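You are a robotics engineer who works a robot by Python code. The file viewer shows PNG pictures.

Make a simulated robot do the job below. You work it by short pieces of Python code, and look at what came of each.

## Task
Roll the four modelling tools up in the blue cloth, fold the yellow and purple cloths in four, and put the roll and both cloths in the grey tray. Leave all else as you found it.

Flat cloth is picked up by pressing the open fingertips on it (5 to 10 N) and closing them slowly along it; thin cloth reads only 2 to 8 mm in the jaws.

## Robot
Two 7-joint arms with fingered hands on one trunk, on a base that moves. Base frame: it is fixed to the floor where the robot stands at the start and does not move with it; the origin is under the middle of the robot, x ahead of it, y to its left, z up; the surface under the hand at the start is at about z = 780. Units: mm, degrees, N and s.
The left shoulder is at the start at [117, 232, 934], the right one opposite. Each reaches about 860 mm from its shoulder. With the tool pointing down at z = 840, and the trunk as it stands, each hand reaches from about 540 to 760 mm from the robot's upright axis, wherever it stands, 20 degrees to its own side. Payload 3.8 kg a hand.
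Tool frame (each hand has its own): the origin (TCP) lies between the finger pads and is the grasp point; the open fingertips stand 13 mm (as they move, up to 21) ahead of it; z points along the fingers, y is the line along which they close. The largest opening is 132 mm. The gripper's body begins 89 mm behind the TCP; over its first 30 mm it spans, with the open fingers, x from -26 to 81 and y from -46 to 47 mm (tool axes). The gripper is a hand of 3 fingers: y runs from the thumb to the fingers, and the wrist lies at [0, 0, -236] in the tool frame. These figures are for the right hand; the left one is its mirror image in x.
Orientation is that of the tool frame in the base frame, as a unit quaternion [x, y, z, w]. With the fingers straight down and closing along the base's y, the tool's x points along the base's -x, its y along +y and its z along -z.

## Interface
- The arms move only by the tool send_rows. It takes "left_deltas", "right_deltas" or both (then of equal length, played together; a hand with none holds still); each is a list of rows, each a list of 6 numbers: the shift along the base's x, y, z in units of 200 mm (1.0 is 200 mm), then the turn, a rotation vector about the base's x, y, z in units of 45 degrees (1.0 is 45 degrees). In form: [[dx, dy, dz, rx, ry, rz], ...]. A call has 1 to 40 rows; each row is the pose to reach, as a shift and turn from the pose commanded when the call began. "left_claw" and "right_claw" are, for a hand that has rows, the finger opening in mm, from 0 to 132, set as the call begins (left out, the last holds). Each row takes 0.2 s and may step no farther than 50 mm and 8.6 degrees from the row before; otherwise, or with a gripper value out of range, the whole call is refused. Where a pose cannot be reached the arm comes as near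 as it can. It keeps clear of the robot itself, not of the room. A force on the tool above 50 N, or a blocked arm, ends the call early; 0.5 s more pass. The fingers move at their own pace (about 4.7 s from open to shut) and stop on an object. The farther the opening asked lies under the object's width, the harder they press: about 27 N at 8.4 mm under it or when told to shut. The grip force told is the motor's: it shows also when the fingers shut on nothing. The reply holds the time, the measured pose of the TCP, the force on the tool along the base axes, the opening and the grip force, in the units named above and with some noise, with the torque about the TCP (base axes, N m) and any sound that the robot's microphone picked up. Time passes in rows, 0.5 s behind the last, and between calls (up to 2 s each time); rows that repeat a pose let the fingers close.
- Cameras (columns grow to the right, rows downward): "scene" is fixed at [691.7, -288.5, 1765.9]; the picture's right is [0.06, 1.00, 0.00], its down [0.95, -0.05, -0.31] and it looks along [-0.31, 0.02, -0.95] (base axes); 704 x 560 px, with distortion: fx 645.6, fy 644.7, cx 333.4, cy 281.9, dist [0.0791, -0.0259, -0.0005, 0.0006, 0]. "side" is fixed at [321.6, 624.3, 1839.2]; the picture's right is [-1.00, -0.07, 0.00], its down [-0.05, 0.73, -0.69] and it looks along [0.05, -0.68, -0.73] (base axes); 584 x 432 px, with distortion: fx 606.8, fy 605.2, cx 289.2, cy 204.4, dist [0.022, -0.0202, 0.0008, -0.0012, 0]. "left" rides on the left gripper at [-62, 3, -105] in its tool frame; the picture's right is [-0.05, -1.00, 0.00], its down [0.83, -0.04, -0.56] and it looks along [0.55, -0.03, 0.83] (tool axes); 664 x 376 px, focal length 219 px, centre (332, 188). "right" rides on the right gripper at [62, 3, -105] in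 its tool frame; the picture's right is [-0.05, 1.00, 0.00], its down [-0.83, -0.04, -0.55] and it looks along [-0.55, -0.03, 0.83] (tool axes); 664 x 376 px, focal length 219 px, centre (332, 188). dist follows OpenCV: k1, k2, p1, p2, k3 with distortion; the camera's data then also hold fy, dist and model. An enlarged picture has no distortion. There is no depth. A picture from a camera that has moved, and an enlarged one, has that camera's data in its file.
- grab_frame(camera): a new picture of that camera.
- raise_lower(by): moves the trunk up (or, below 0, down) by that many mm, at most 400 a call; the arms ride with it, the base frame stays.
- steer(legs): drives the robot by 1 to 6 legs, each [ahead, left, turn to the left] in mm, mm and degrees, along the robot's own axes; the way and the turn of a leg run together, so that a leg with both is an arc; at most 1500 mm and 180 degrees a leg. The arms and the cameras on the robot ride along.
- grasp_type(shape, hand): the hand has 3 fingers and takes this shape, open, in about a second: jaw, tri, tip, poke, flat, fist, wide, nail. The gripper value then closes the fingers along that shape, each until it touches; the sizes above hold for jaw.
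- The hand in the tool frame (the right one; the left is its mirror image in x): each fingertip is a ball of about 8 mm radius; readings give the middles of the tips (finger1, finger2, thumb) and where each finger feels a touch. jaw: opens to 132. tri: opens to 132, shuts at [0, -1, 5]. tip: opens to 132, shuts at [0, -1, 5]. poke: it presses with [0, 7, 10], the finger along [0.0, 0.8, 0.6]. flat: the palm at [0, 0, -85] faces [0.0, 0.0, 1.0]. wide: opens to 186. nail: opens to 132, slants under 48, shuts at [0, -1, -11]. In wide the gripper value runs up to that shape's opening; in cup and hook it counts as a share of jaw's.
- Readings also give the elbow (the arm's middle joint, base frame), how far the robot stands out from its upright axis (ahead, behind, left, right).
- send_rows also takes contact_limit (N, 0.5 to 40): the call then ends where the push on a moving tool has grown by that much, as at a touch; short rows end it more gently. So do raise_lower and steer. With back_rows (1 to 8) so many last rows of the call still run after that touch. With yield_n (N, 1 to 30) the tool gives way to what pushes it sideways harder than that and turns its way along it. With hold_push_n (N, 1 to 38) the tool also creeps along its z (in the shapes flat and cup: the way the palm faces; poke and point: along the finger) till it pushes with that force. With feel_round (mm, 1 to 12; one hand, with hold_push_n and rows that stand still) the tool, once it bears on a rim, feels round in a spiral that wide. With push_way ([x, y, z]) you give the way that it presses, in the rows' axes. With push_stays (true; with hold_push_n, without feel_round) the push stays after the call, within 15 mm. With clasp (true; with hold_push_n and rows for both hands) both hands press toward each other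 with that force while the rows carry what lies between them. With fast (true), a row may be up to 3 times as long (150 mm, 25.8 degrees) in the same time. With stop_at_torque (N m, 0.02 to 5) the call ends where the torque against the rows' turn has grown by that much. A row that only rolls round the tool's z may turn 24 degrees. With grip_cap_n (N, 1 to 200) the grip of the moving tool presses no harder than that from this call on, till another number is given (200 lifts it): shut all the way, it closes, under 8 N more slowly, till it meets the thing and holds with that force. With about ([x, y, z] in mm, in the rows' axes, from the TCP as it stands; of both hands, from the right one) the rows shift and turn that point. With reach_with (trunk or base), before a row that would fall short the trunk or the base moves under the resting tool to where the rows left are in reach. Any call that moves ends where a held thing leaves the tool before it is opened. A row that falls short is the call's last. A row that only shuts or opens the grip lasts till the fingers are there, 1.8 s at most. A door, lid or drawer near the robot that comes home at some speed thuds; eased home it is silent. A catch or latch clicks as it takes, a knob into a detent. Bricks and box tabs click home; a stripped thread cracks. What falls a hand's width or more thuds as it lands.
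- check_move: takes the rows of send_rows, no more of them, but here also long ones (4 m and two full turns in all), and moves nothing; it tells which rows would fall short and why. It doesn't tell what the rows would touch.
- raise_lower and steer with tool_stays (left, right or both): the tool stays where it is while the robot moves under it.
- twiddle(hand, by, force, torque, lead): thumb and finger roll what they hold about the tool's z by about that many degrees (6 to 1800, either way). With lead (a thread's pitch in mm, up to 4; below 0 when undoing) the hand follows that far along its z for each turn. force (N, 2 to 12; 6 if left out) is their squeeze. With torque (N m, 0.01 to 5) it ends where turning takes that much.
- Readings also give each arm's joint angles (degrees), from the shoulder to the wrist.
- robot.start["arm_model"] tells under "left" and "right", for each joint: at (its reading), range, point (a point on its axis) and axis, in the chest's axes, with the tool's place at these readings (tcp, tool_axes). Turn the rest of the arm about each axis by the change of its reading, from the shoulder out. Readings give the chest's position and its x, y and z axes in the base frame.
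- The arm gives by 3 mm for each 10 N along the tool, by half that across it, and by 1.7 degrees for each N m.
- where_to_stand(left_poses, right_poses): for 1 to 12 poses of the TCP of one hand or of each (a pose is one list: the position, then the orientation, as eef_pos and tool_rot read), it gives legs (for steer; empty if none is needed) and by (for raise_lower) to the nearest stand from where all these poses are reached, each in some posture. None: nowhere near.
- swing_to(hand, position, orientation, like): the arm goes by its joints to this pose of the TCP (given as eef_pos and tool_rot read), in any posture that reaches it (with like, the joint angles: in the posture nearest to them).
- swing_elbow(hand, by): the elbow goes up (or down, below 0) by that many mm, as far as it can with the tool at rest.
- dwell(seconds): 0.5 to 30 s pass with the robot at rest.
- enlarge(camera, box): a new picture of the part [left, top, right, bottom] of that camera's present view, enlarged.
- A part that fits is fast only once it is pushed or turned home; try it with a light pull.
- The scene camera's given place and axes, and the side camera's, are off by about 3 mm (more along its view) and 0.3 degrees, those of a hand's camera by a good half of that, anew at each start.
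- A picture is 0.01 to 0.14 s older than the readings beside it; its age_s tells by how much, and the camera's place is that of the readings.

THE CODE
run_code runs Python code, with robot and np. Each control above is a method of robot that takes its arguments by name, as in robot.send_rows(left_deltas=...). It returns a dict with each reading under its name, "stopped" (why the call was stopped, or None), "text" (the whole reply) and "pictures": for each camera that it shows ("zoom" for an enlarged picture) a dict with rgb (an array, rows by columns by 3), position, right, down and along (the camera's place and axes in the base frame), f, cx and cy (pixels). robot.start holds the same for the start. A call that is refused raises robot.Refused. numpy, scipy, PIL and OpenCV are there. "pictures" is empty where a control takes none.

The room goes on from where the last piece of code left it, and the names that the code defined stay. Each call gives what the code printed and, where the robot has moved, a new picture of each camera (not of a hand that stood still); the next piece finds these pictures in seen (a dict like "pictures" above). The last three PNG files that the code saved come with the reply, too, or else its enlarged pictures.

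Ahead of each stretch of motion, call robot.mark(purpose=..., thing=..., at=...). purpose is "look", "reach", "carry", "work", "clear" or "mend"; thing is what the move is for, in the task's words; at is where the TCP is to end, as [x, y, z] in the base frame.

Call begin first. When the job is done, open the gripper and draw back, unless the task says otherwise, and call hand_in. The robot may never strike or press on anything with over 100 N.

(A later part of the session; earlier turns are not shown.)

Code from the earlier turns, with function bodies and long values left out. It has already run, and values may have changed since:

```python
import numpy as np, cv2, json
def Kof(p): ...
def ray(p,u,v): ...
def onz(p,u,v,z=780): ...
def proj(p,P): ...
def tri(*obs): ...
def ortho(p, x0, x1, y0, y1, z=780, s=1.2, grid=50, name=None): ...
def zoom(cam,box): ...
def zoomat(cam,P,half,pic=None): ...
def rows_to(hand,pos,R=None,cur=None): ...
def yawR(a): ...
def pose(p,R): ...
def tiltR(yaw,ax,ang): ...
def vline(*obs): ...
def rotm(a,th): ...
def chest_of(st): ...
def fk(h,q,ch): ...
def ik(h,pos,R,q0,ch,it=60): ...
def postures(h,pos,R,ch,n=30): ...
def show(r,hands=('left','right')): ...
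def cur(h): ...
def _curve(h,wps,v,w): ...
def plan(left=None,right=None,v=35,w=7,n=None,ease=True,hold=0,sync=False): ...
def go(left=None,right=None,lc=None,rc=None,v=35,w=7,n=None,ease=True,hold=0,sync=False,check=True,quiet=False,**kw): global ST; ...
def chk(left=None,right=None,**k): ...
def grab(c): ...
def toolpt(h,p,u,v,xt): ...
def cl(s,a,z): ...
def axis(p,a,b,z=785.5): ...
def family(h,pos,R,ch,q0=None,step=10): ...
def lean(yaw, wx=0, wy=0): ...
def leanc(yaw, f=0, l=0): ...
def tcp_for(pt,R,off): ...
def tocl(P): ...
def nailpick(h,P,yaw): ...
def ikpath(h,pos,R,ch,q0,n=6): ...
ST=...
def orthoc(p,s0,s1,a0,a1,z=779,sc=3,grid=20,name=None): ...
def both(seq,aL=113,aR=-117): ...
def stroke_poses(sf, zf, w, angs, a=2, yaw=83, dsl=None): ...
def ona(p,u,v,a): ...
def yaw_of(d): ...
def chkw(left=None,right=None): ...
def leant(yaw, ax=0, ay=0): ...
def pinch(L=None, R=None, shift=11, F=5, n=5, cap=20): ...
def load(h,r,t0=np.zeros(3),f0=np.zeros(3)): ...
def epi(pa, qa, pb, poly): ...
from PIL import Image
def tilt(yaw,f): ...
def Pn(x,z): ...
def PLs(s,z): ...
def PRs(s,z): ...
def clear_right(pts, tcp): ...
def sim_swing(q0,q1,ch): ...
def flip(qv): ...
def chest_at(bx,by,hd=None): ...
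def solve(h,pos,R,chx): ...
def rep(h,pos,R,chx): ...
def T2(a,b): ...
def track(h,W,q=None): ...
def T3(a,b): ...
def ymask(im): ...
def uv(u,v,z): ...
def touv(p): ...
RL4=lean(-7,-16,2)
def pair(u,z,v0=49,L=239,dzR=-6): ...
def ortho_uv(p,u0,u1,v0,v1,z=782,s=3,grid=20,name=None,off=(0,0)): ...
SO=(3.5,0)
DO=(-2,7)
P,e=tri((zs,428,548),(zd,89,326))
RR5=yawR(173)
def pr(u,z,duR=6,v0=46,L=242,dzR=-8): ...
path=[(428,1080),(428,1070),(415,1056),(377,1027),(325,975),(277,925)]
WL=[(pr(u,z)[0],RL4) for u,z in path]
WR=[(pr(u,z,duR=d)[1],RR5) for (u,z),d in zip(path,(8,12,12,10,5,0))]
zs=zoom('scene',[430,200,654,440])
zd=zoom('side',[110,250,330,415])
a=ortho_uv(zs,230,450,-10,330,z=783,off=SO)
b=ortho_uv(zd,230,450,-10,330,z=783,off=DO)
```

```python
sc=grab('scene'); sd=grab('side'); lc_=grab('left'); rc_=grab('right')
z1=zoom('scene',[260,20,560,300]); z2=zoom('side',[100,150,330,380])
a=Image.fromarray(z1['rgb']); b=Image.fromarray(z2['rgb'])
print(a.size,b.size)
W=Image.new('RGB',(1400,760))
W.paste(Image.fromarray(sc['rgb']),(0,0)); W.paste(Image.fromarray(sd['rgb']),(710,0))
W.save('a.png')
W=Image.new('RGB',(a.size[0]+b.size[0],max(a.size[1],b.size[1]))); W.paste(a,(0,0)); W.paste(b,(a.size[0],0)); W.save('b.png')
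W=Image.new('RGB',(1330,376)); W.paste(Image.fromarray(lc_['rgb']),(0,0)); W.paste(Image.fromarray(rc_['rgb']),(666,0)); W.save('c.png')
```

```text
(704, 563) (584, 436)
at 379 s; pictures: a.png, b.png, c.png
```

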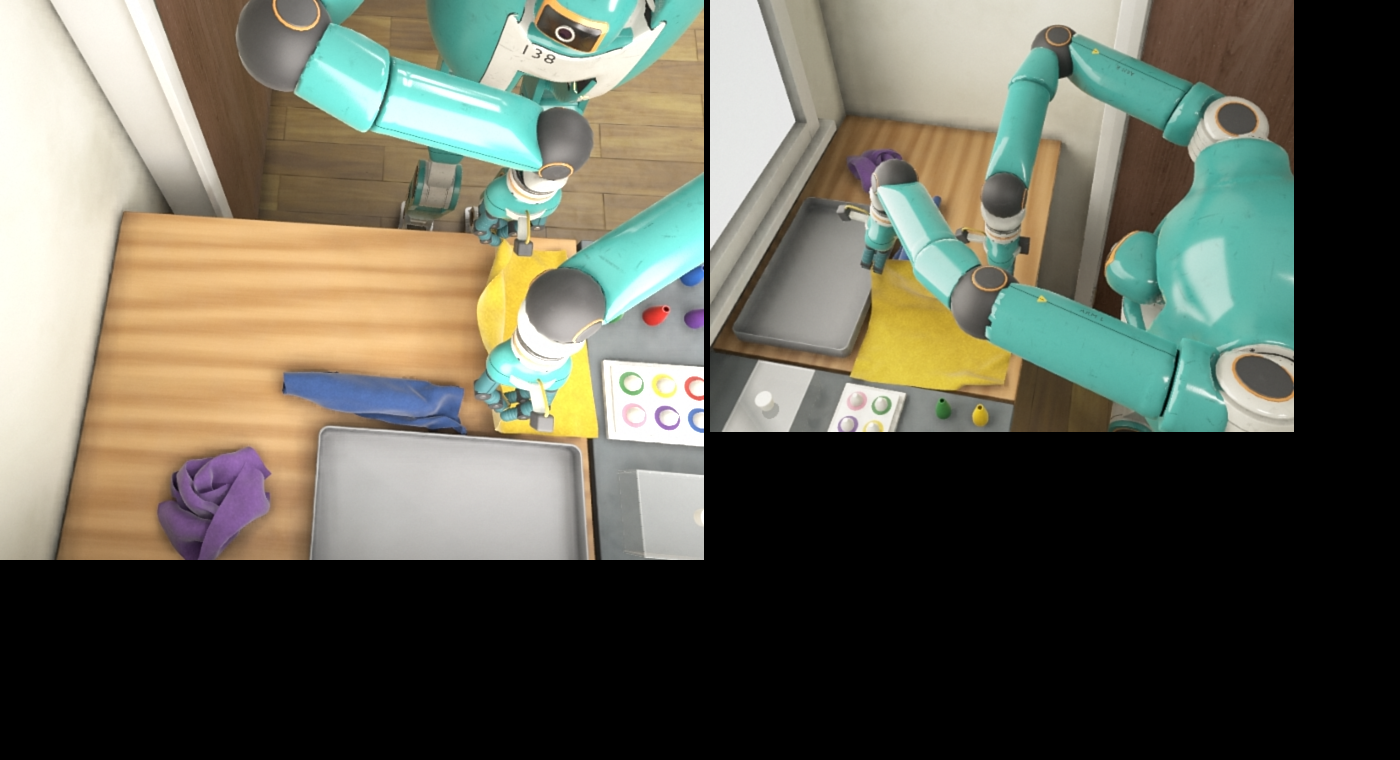

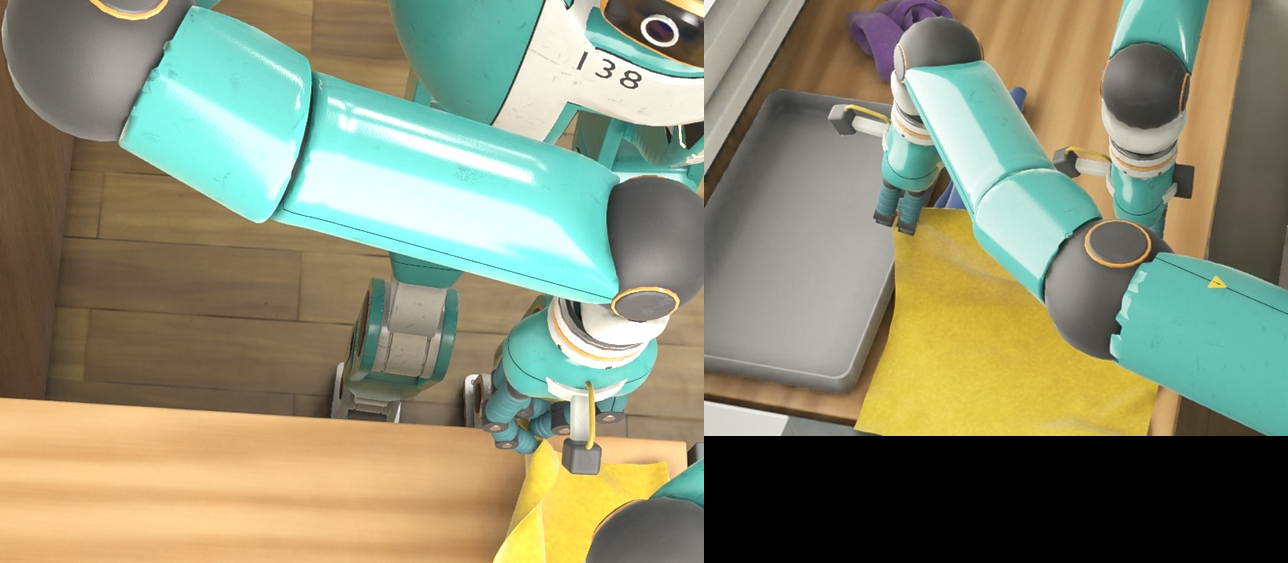

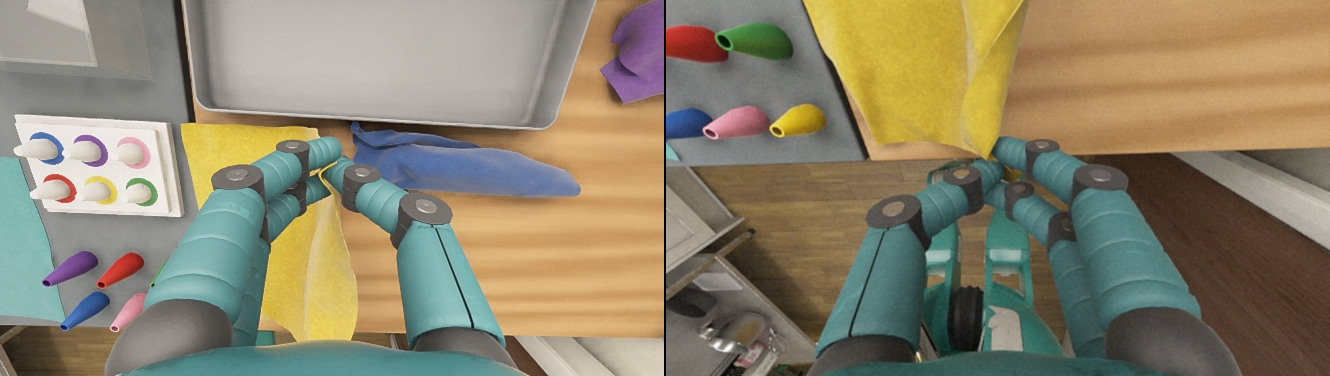

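```python
z1=zoom('scene',[440,200,660,460]); z2=zoom('side',[120,230,330,410])
Image.fromarray(z2['rgb']).resize((1168,int(z2['rgb'].shape[0]*1168/z2['rgb'].shape[1])),Image.LANCZOS).save('a.png')
i1=ortho_uv(z1,240,480,-20,340,z=781,s=2.4,off=SO); i2=ortho_uv(z2,240,480,-20,340,z=781,s=2.4,off=DO)
Image.fromarray(np.hstack([i1,i2])).save('b.png')
i1=ortho_uv(lc_,240,480,-20,340,z=781,s=2.4); i2=ortho_uv(rc_,240,480,-20,340,z=781,s=2.4)
Image.fromarray(np.hstack([i1,i2])).save('c.png')
print(touv(cur('left')[0]),touv(cur('right')[0]))
```

```text
[277.0678 288.1676] [276.3535  46.0123]
at 379 s; pictures: a.png, b.png, c.png
```

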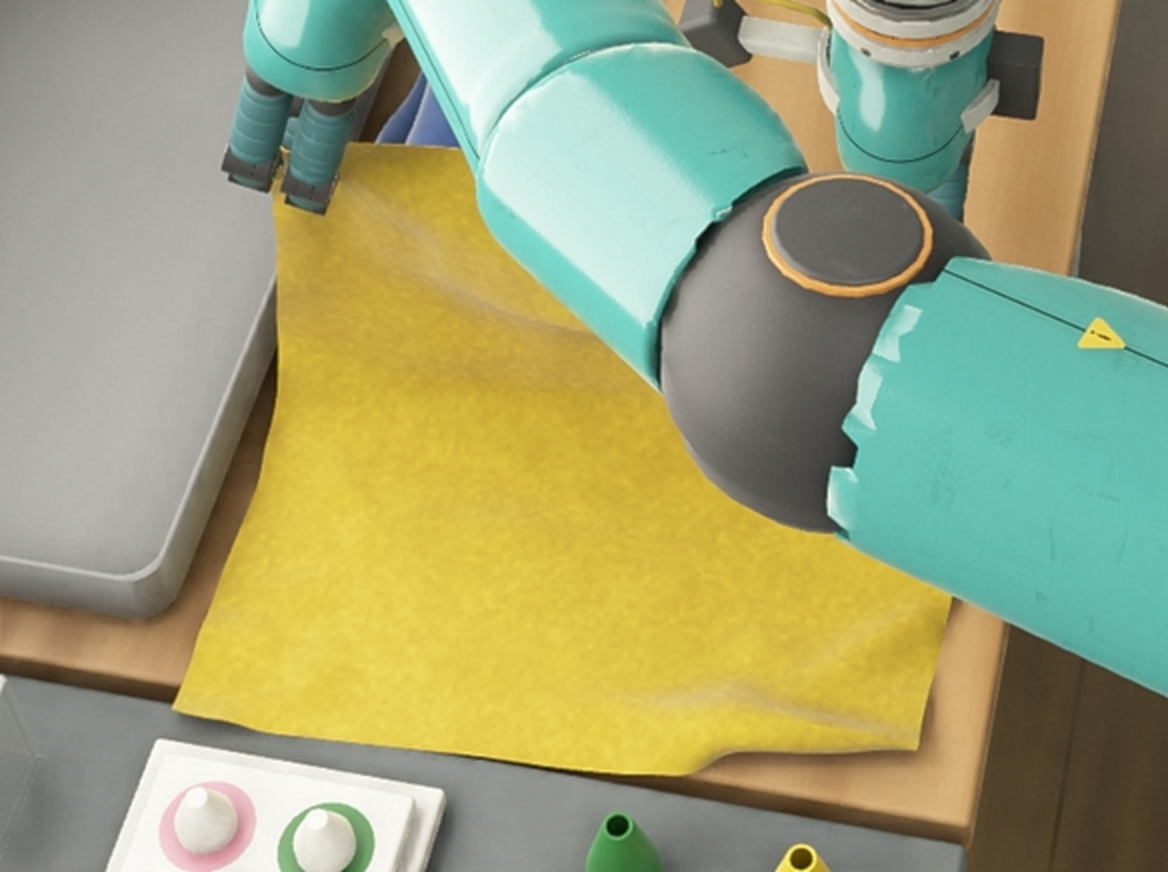

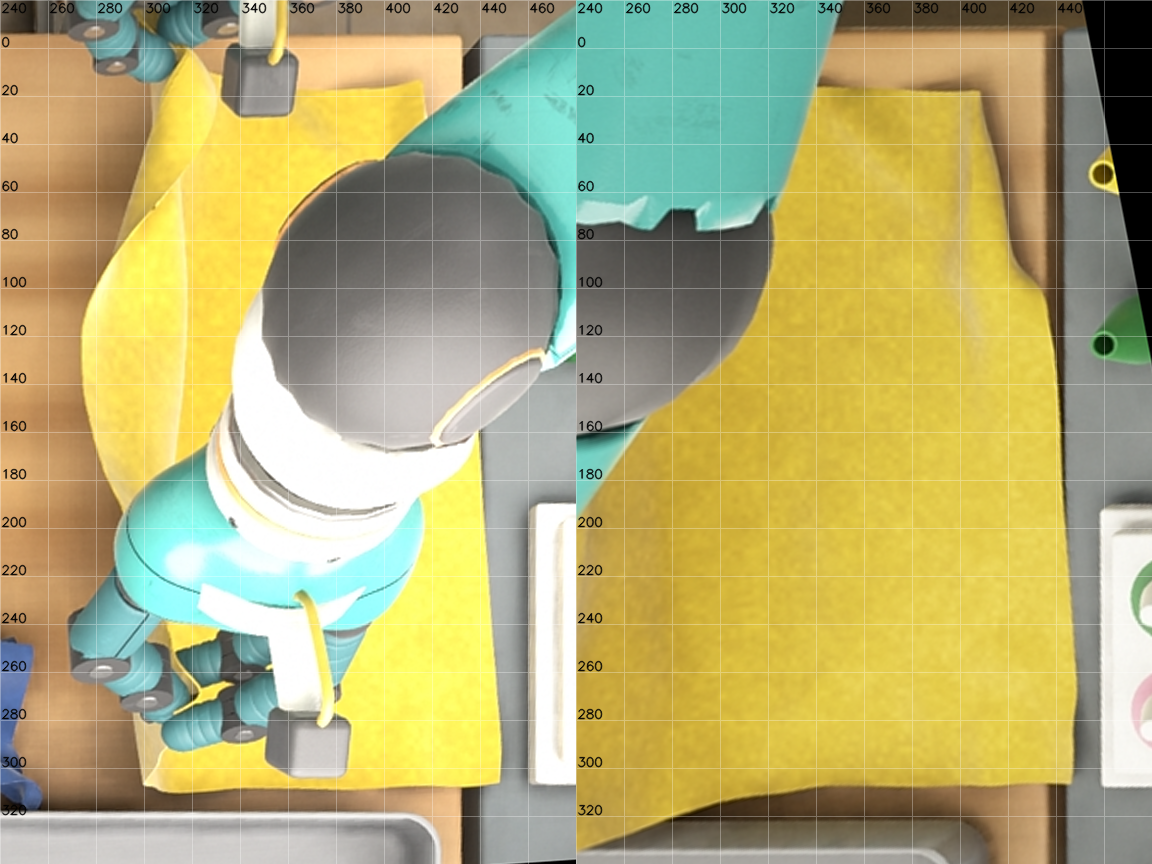

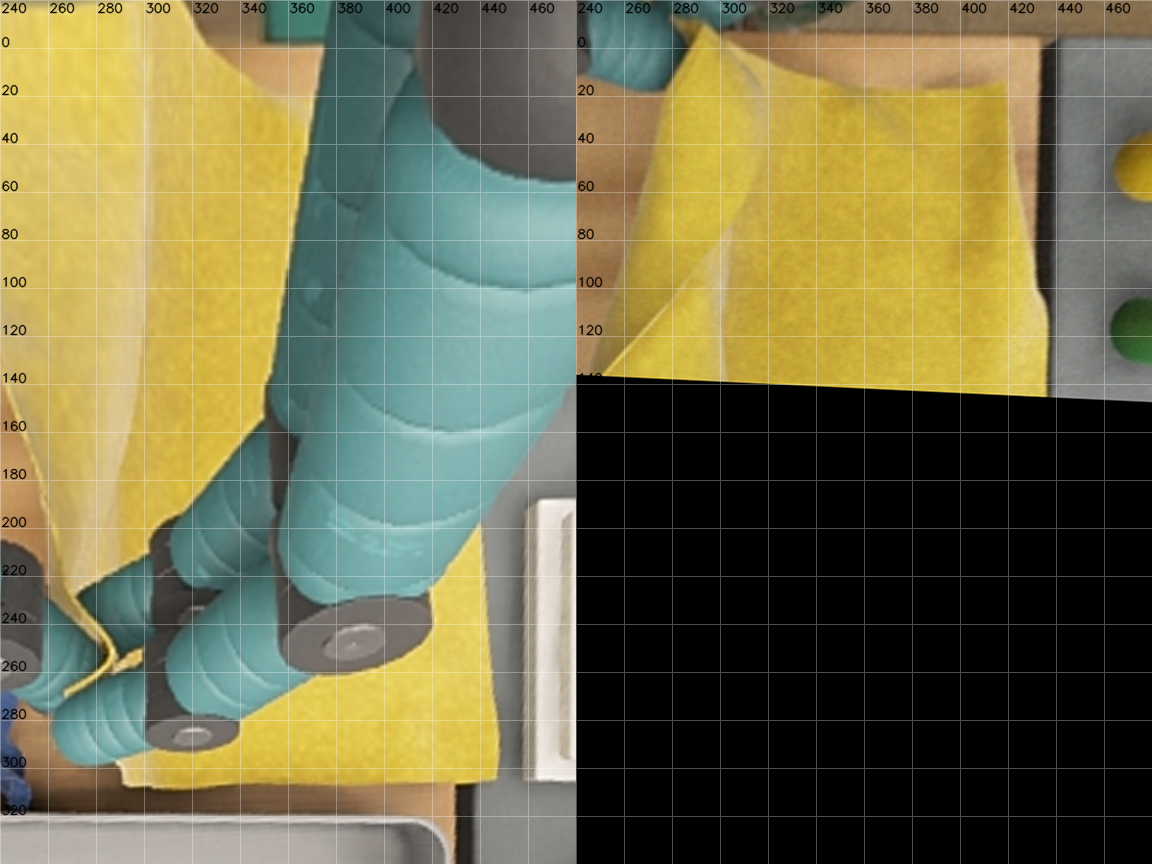

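```python
Wl=[(uv(211,288,922),RL4)]; Wr=[(uv(224,46,914),RR5)]
track('left',Wl); track('right',Wr)
if chkw(Wl,Wr):
    robot.mark(purpose='work',thing='yellow cloth',at=[float(x) for x in Wl[-1][0]])
    r=go(left=Wl,right=Wr,v=14,sync=True)
    z1=zoom('scene',[420,200,640,460]); z2=zoom('side',[120,230,330,410])
    Image.fromarray(z2['rgb']).resize((1168,int(z2['rgb'].shape[0]*1168/z2['rgb'].shape[1])),Image.LANCZOS).save('a.png')
    i1=ortho_uv(z1,220,460,-20,340,z=781,s=2.4,off=SO); i2=ortho_uv(z2,220,460,-20,340,z=781,s=2.4,off=DO)
    Image.fromarray(np.hstack([i1,i2])).save('b.png')
```

```text
l [ 591. -130.  922.] err 12.6 [104, -5, -86, 22, -91, 72, -39] elb [ 293.   86. 1168.] 
r [352. -87. 914.] err 0.0 [98, 57, -91, 121, -89, 72, -8] elb [ 249. -353. 1241.] clr 151
left hand would fall short: row 1 (row 1: the arm is stretched; short by 20.0 mm and 0.0 degrees; the last pose is in reach with the trunk moved by -50.0 mm; with reach_with the robot looks for a place from which the rows are in r
at 379 s; pictures: scene, side
```

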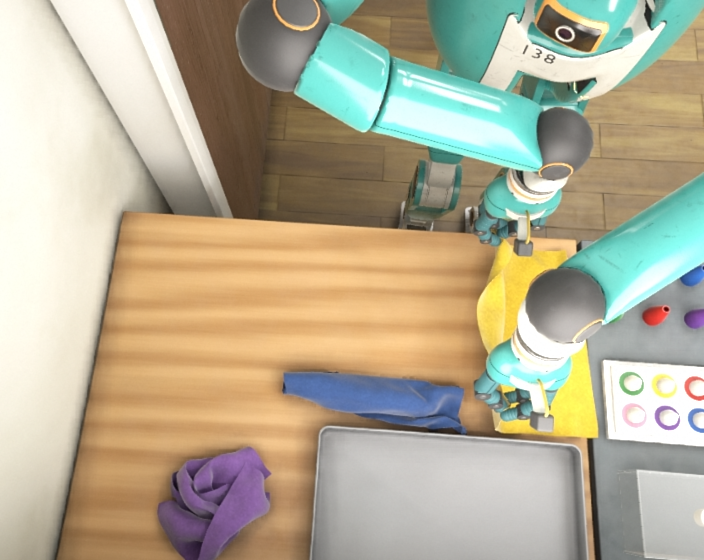

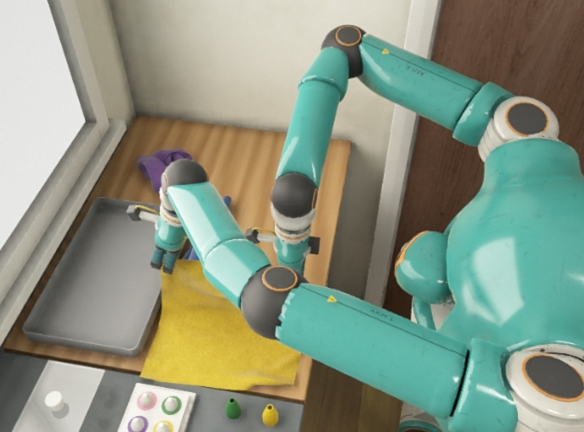

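```python
RL5=lean(-7,-24,6)
Wl=[(uv(211,288,922),RL5)]; Wr=[(uv(224,46,914),RR5)]
track('left',Wl); track('right',Wr)
if chkw(Wl,Wr):
    robot.mark(purpose='work',thing='yellow cloth',at=[float(x) for x in Wl[-1][0]])
    r=go(left=Wl,right=Wr,v=14,w=3,sync=True)
    z1=zoom('scene',[420,200,640,460]); z2=zoom('side',[120,230,330,410])
    Image.fromarray(z2['rgb']).resize((1168,int(z2['rgb'].shape[0]*1168/z2['rgb'].shape[1])),Image.LANCZOS).save('a.png')
    i1=ortho_uv(z1,220,460,-20,340,z=781,s=2.4,off=SO); i2=ortho_uv(z2,220,460,-20,340,z=781,s=2.4,off=DO)
    Image.fromarray(np.hstack([i1,i2])).save('b.png')
```

```text
l [ 591. -130.  922.] err 0.0 [103, 2, -86, 39, -102, 66, -26] elb [ 343.  148. 1180.] 
r [352. -87. 914.] err 0.0 [98, 57, -91, 121, -89, 72, -8] elb [ 249. -353. 1241.] clr 151
every row is in reach
t 380.8 stopped None
left pos [590.8, -130.4, 922.7] z [ 0.4  -0.1  -0.91] y [ 0.13  0.99 -0.05] w 0.0 gf 19.5 F [0.0, -0.2, -0.4] elb [342.0, 147.0, 1180.3] q [103, 2, -86, 39, -101, 66, -26]
right pos [352.7, -86.8, 913.4] z [ 0. -0. -1.] y [-0.12 -0.99 -0.  ] w 0.0 gf 19.8 F [-0.5, 0.3, 0.2] elb [249.7, -352.1, 1243.1] q [99, 57, -92, 121, -89, 72, -8]
  >> ["left joints allow a turn about the tool's z of: [140.0, -200.0]", "right joints allow a turn about the tool's z of: [180.0, -160.0]", 'stops so far: 2']
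at 381 s; pictures: scene, right, left, side, a.png, b.png
```

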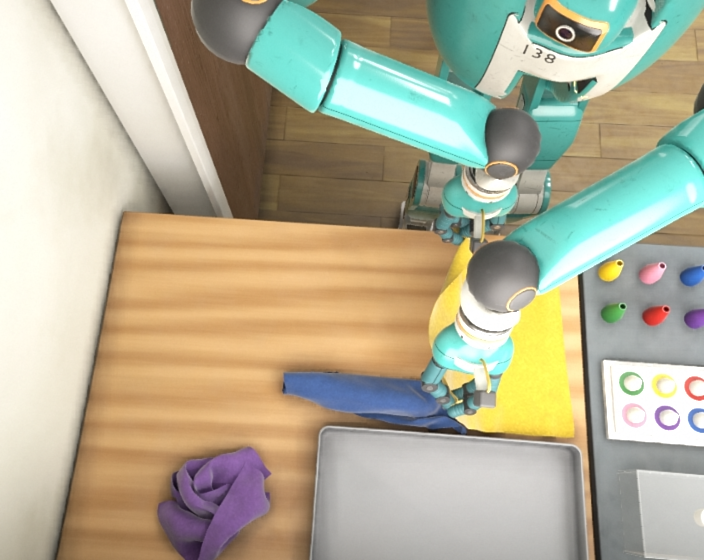

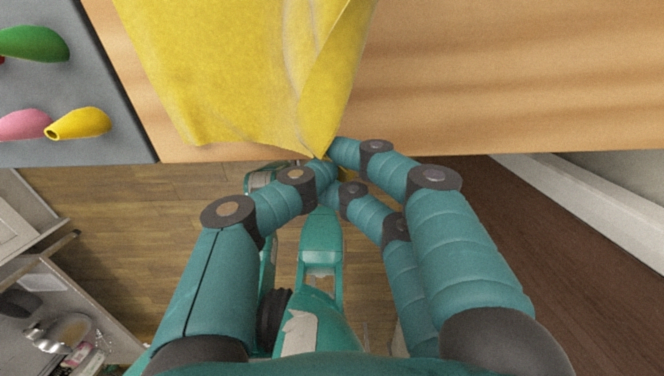

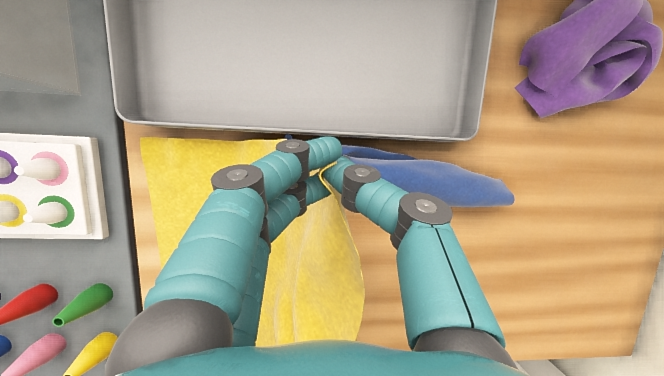

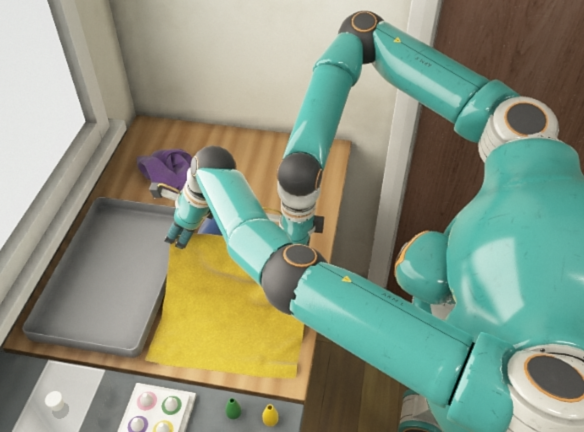

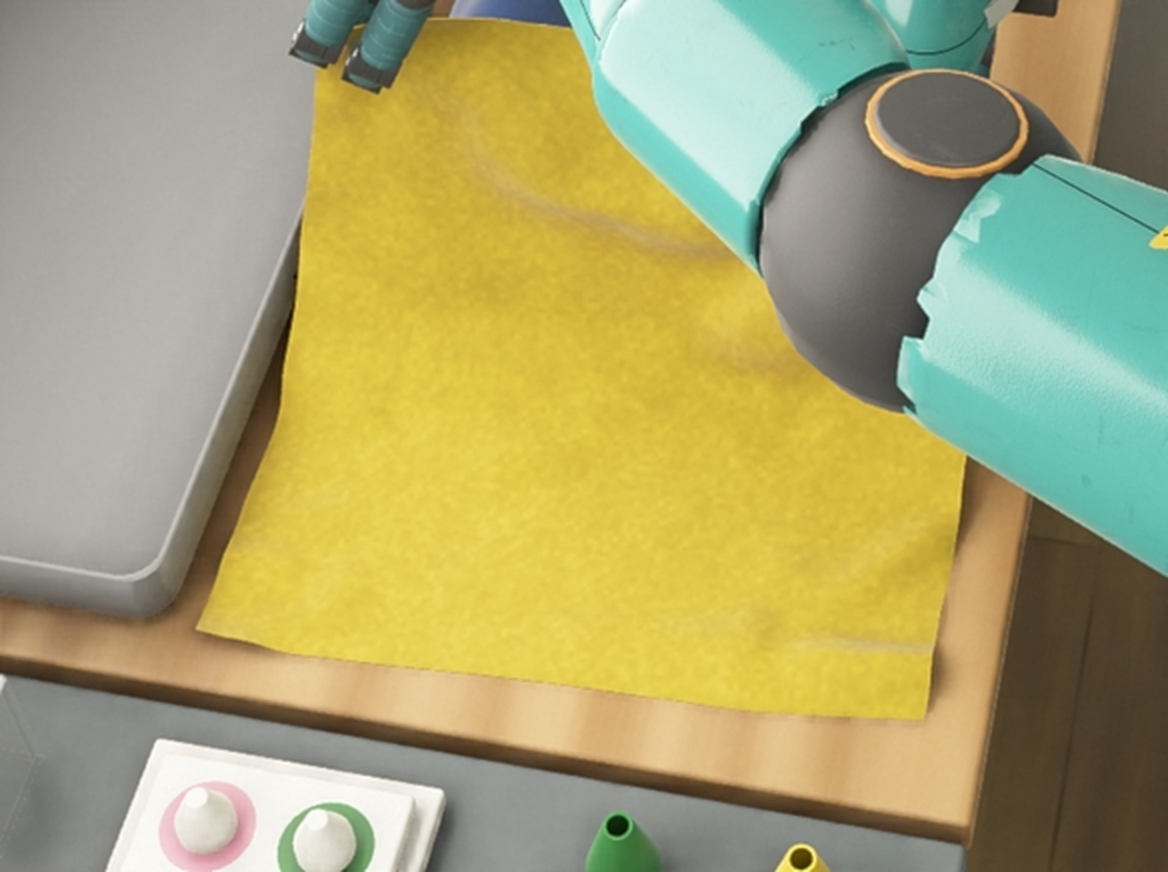

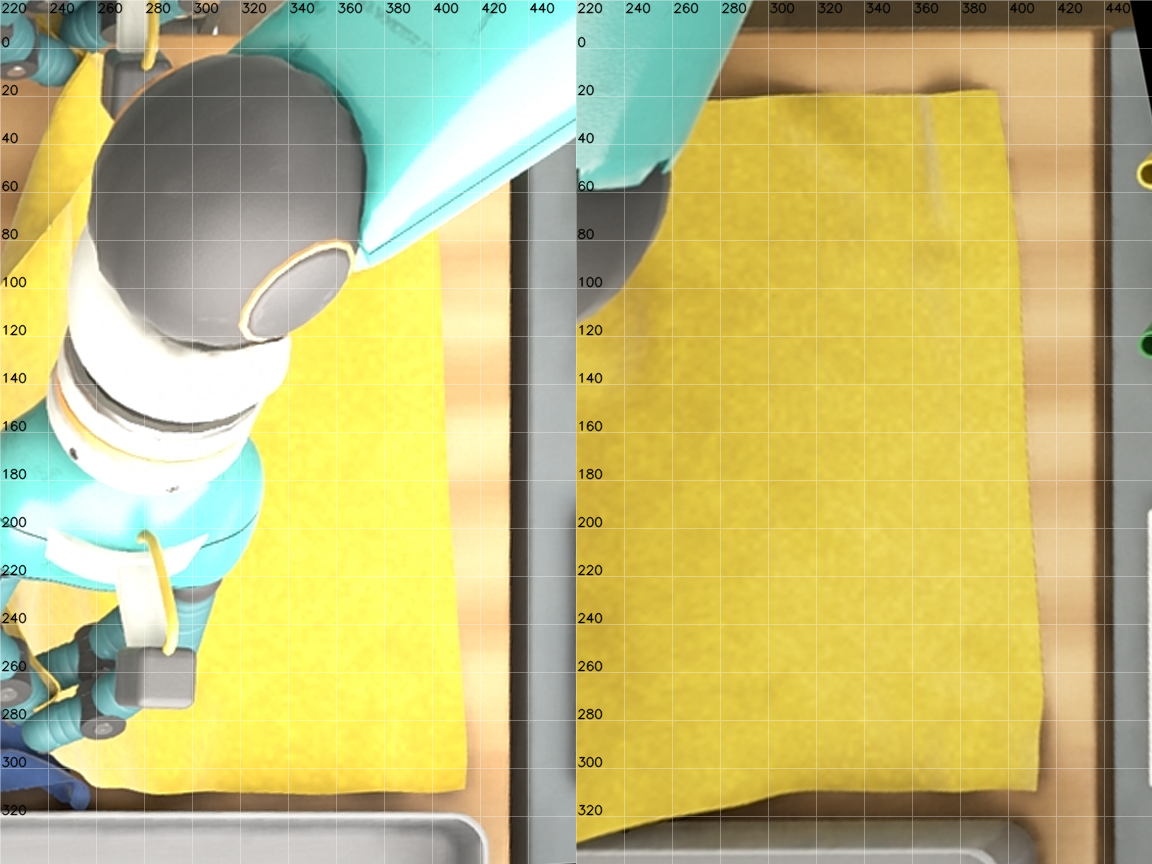

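```python
Wl=[(uv(270,289,916),lean(-7,-18,6)),(uv(326,290,895),lean(-7,-15,11)),(uv(371,291,858),lean(-7,-14,15)),(uv(398,292,822),lean(-7,-14,16)),(uv(402,292,804),lean(-7,-14,16))]
Wr=[(uv(262,46,903),lean(173,0,4)),(uv(307,47,882),lean(173,0,11)),(uv(345,48,850),lean(173,0,17)),(uv(367,49,819),lean(173,0,20)),(uv(370,49,803),lean(173,0,20))]
track('left',Wl); track('right',Wr)
for a,b in zip(Wl,Wr): print(np.linalg.norm(a[0]-b[0]).round(1),end=' ')
if chkw(Wl,Wr):
    robot.mark(purpose='work',thing='yellow cloth',at=[float(x) for x in Wl[-1][0]])
    r=go(left=Wl,right=Wr,v=18,w=4,sync=True)
    z1=zoom('scene',[420,200,640,460]); z2=zoom('side',[120,230,330,410])
    Image.fromarray(z2['rgb']).resize((1168,int(z2['rgb'].shape[0]*1168/z2['rgb'].shape[1])),Image.LANCZOS).save('a.png')
    i1=ortho_uv(z1,220,460,-20,340,z=785,s=2.4,off=SO); i2=ortho_uv(z2,220,460,-20,340,z=785,s=2.4,off=DO)
    Image.fromarray(np.hstack([i1,i2])).save('b.png')
```

```text
l [599. -72. 916.] err 0.0 [100, 13, -84, 49, -98, 68, -29] elb [ 370.  204. 1183.] 
l [607. -16. 895.] err 0.0 [94, 25, -83, 61, -97, 63, -31] elb [ 387.  276. 1171.] 
l [613.  28. 858.] err 0.0 [88, 32, -82, 66, -97, 57, -35] elb [ 387.  326. 1148.] 
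l [618.  55. 822.] err 0.1 [84, 34, -83, 66, -97, 53, -38] elb [ 383.  344. 1127.] 
l [618.  59. 804.] err 0.0 [82, 33, -83, 64, -98, 51, -39] elb [ 381.  343. 1117.] 
r [357. -50. 903.] err 0.0 [100, 47, -93, 116, -90, 75, -2] elb [ 282. -306. 1236.] clr 207
r [363.  -5. 882.] err 0.0 [102, 33, -95, 107, -90, 79, 3] elb [ 313. -234. 1223.] clr 271
r [369.  32. 850.] err 0.0 [102, 21, -97, 95, -90, 83, 4] elb [ 324. -168. 1198.] clr 311
r [373.  54. 819.] err 0.0 [100, 13, -99, 86, -91, 84, 3] elb [ 324. -129. 1173.] clr 311
r [373.  57. 803.] err 0.0 [98, 11, -100, 84, -92, 83, 3] elb [ 322. -123. 1162.] clr 311
243.4 244.0 244.4 244.9 245.0 every row is in reach
t 384.5 stopped None
left pos [617.5, 59.1, 803.7] z [ 0.24 -0.28 -0.93] y [ 0.15  0.96 -0.25] w 0.0 gf 20.5 F [0.2, -0.2, -0.2] elb [381.1, 344.0, 1117.1] q [82, 33, -83, 64, -98, 51, -39]
right pos [372.9, 56.6, 803.7] z [-0.   -0.34 -0.94] y [-0.13 -0.93  0.34] w 0.0 gf 19.9 F [-0.6, -0.1, 0.4] elb [322.1, -124.0, 1162.0] q [98, 11, -100, 84, -92, 83, 3]
  >> ["left joints allow a turn about the tool's z of: [130.0, -210.0]", "right joints allow a turn about the tool's z of: [170.0, -170.0]", 'stops so far: 2']
at 384 s; pictures: scene, right, left, side, a.png, b.png
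```

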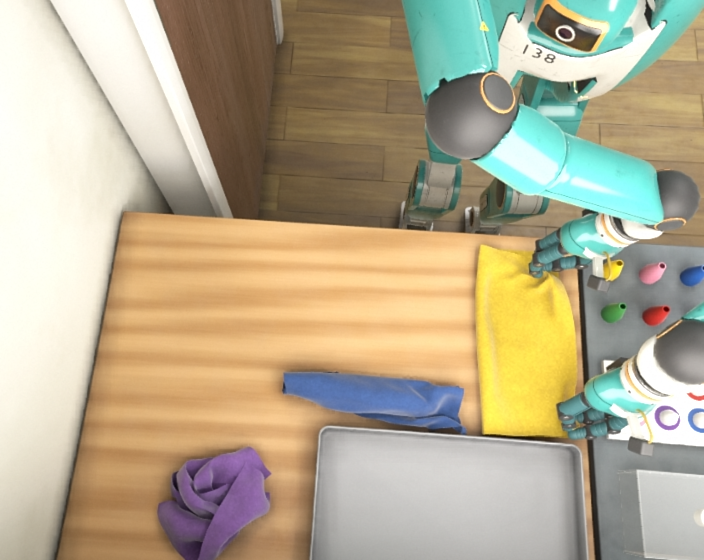

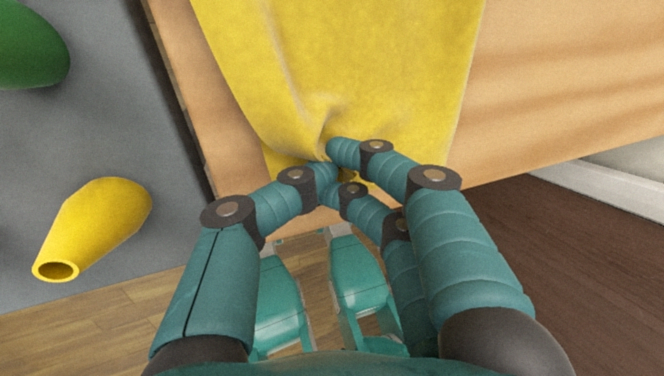

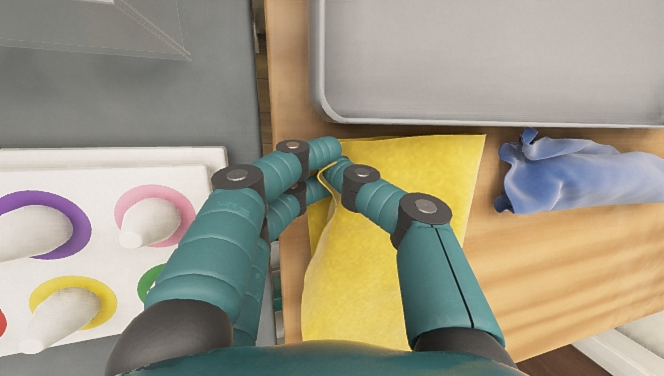

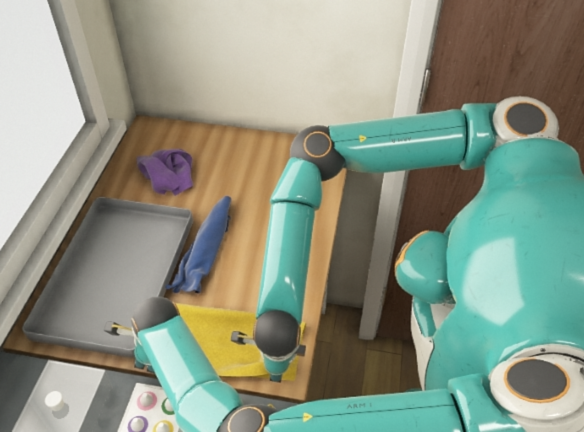

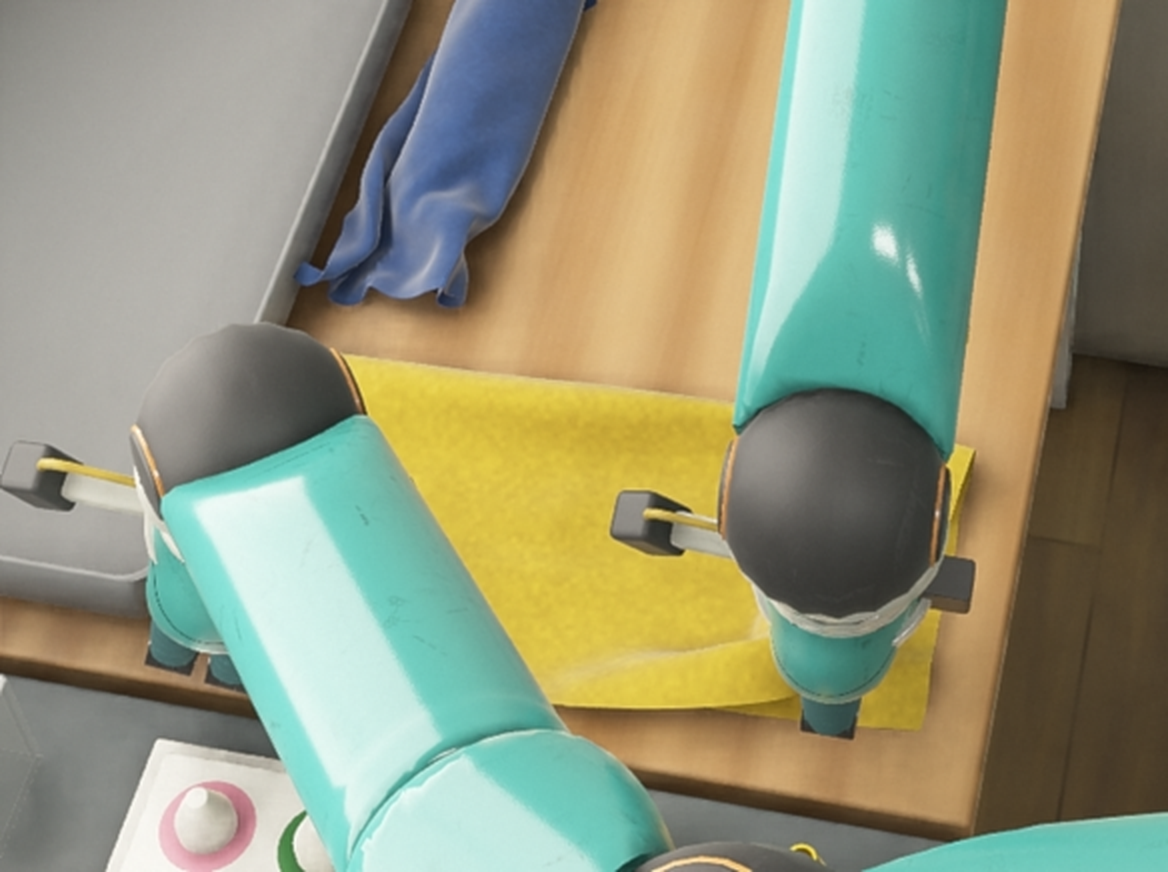

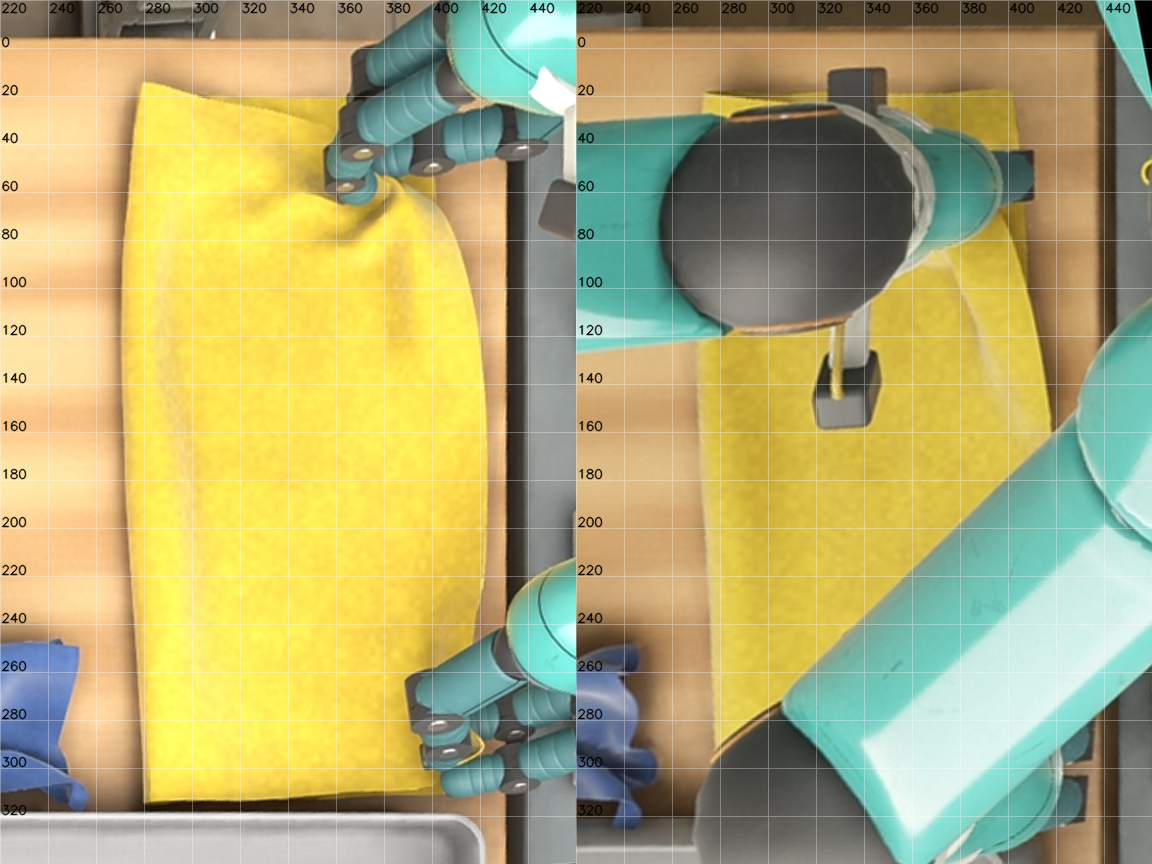

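```python
za=zoom('right',[230,70,450,230]); zb=zoom('left',[250,100,450,250]); zc=zoom('scene',[470,225,600,325])
Image.fromarray(za['rgb']).resize((1100,int(za['rgb'].shape[0]*1100/za['rgb'].shape[1])),Image.LANCZOS).save('a.png')
Image.fromarray(zb['rgb']).resize((1000,int(zb['rgb'].shape[0]*1000/zb['rgb'].shape[1])),Image.LANCZOS).save('b.png')
Image.fromarray(zc['rgb']).resize((1000,int(zc['rgb'].shape[0]*1000/zc['rgb'].shape[1])),Image.LANCZOS).save('c.png')
print(ST['right_fingertips'],ST['left_fingertips'])
```

```text
[[12.1, 3.8, 4.2], [-12.5, -7.7, 2.3], [-0.6, -6.2, 2.7]] [[-12.4, 2.7, 4.3], [12.4, 4.5, 5.6], [0.3, -2.6, 4.8]]
at 384 s; pictures: a.png, b.png, c.png
```

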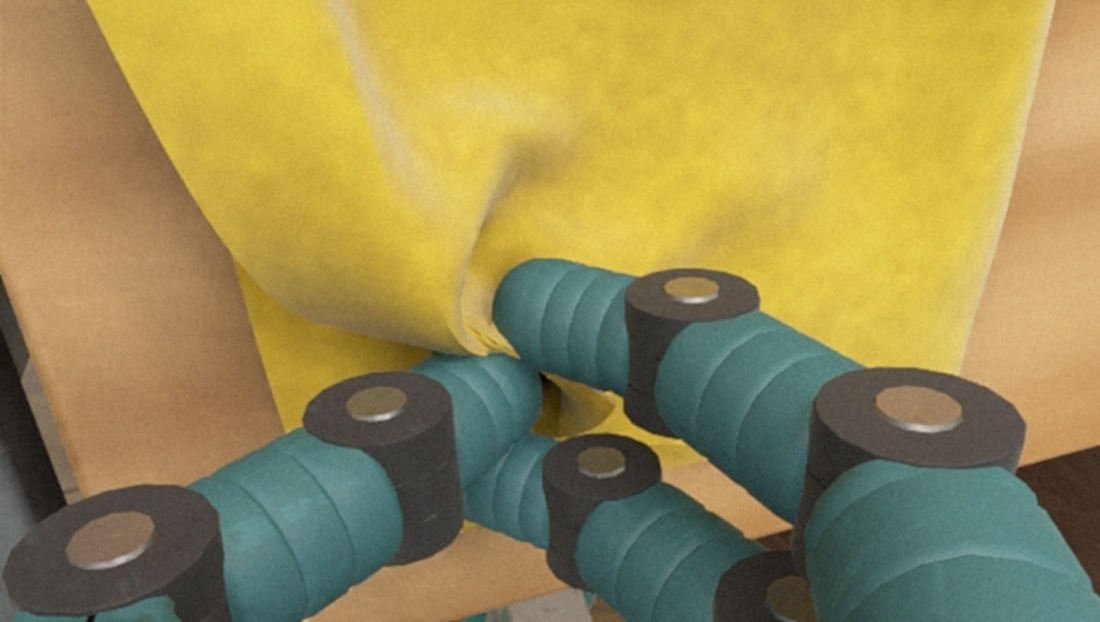

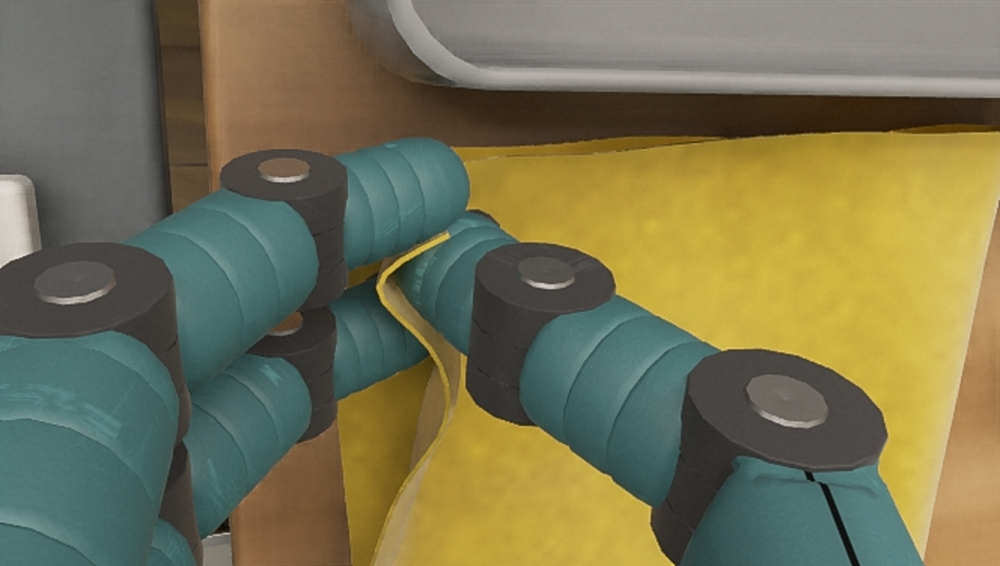

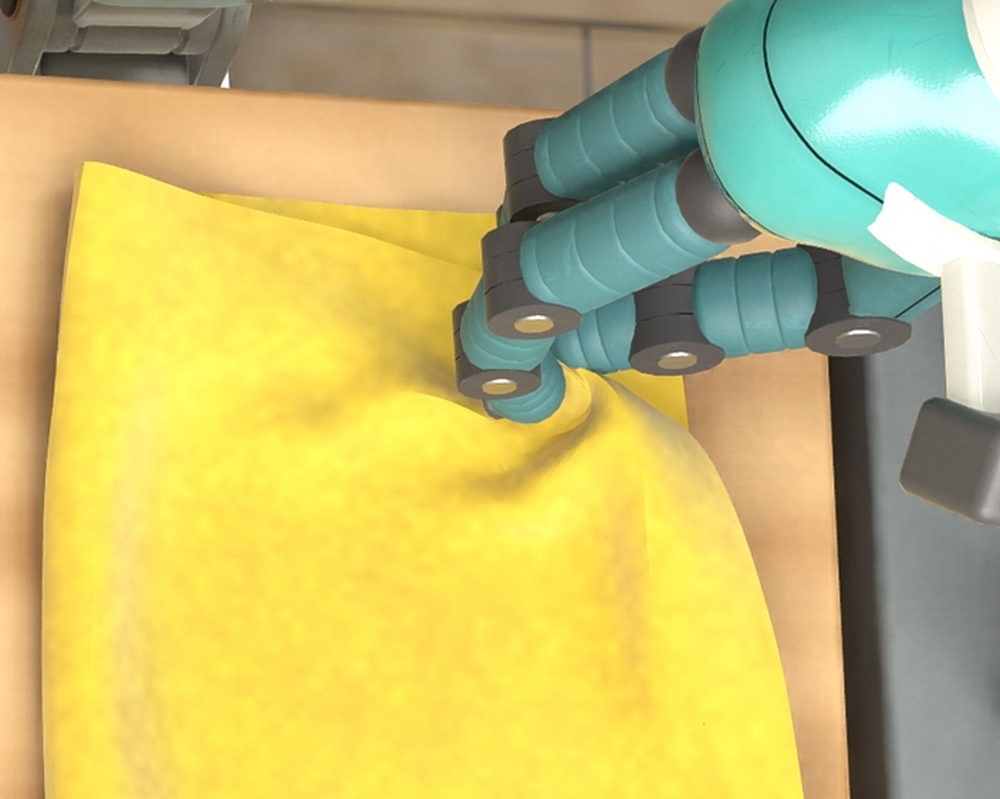

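```python
Wl=[(uv(378,292,845),lean(-7,-14,15)),(uv(335,291,888),lean(-7,-15,12))]
Wr=[(uv(335,49,850),lean(173,0,8)),(uv(278,48,876),lean(173,0,-8))]
Wl2=[(uv(366,292,860),lean(-7,-14,15)),(uv(388,292,835),lean(-7,-14,18)),(uv(395,292,817),lean(-7,-14,18)),(uv(396,292,801),lean(-7,-14,18))]
Wr2=[(uv(318,48,860),lean(173,0,-16)),(uv(343,48,838),lean(173,0,-20)),(uv(346,48,818),lean(173,0,-20)),(uv(341,48,801),lean(173,0,-16))]
track('left',Wl+Wl2); track('right',Wr+Wr2)
for a,b in zip(Wl+Wl2,Wr+Wr2): print(np.linalg.norm(a[0]-b[0]).round(1),end=' ')
```

```text
l [615.  35. 845.] err 0.1 [87, 32, -82, 65, -97, 56, -36] elb [ 386.  328. 1140.] 
l [609.  -7. 888.] err 0.0 [93, 26, -82, 62, -97, 62, -31] elb [ 388.  287. 1166.] 
l [614.  23. 860.] err 0.1 [88, 31, -82, 65, -97, 57, -35] elb [ 387.  321. 1148.] 
l [616.  45. 835.] err 0.1 [84, 34, -81, 67, -97, 53, -38] elb [ 383.  346. 1131.] 
l [617.  52. 817.] err 0.0 [82, 34, -82, 65, -97, 51, -39] elb [ 381.  347. 1121.] 
l [617.  53. 801.] err 0.0 [81, 33, -82, 64, -97, 50, -40] elb [ 379.  344. 1112.] 
r [369.  22. 850.] err 0.0 [99, 29, -96, 102, -93, 76, 3] elb [ 318. -216. 1198.] clr 284
r [361. -34. 876.] err 0.0 [93, 51, -91, 116, -92, 64, -7] elb [ 267. -334. 1208.] clr 178
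r [366.   6. 860.] err 0.1 [89, 48, -90, 113, -93, 57, -8] elb [ 272. -327. 1182.] clr 185
r [369.  30. 838.] err 0.1 [86, 45, -90, 110, -95, 52, -9] elb [ 277. -317. 1159.] clr 195
r [369.  33. 818.] err 0.0 [84, 43, -91, 108, -97, 51, -9] elb [ 278. -312. 1146.] clr 200
r [369.  28. 801.] err 0.1 [85, 41, -93, 107, -100, 53, -7] elb [ 284. -300. 1143.] clr 212
246.7 249.8 248.6 248.0 248.8 250.0
at 384 s; pictures: none, as the robot has not moved
```

```python
Wl=[(uv(378,291,845),lean(-7,-14,15)),(uv(335,289,888),lean(-7,-15,12))]
Wr=[(uv(335,50,850),lean(173,0,8)),(uv(280,50,876),lean(173,0,-8))]
if chkw(Wl,Wr):
    robot.mark(purpose='work',thing='yellow cloth',at=[float(x) for x in uv(396,289,801)])
    r=go(left=Wl,right=Wr,v=20,w=5,sync=True)
    z1=zoom('scene',[420,200,640,460]); z2=zoom('side',[120,230,330,410])
    Image.fromarray(z2['rgb']).resize((1168,int(z2['rgb'].shape[0]*1168/z2['rgb'].shape[1])),Image.LANCZOS).save('a.png')
    i1=ortho_uv(z1,220,460,-20,340,z=785,s=2.4,off=SO); i2=ortho_uv(z2,220,460,-20,340,z=785,s=2.4,off=DO)
    Image.fromarray(np.hstack([i1,i2])).save('b.png')
```

```text
every row is in reach
t 386.6 stopped None
left pos [607.0, -6.8, 887.9] z [ 0.26 -0.2  -0.94] y [ 0.15  0.97 -0.17] w 0.0 gf 19.3 F [0.1, -0.1, -0.4] elb [387.9, 290.0, 1165.9] q [93, 27, -82, 64, -98, 62, -30]
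right pos [362.9, -31.6, 875.8] z [ 0.    0.14 -0.99] y [-0.12 -0.98 -0.14] w 0.0 gf 20.1 F [-0.2, 0.1, -0.2] elb [270.0, -331.0, 1208.9] q [94, 51, -92, 116, -92, 63, -7]
  >> ["left joints allow a turn about the tool's z of: [140.0, -200.0]", "right joints allow a turn about the tool's z of: [180.0, -160.0]", 'stops so far: 2']
at 387 s; pictures: scene, right, left, side, a.png, b.png
```

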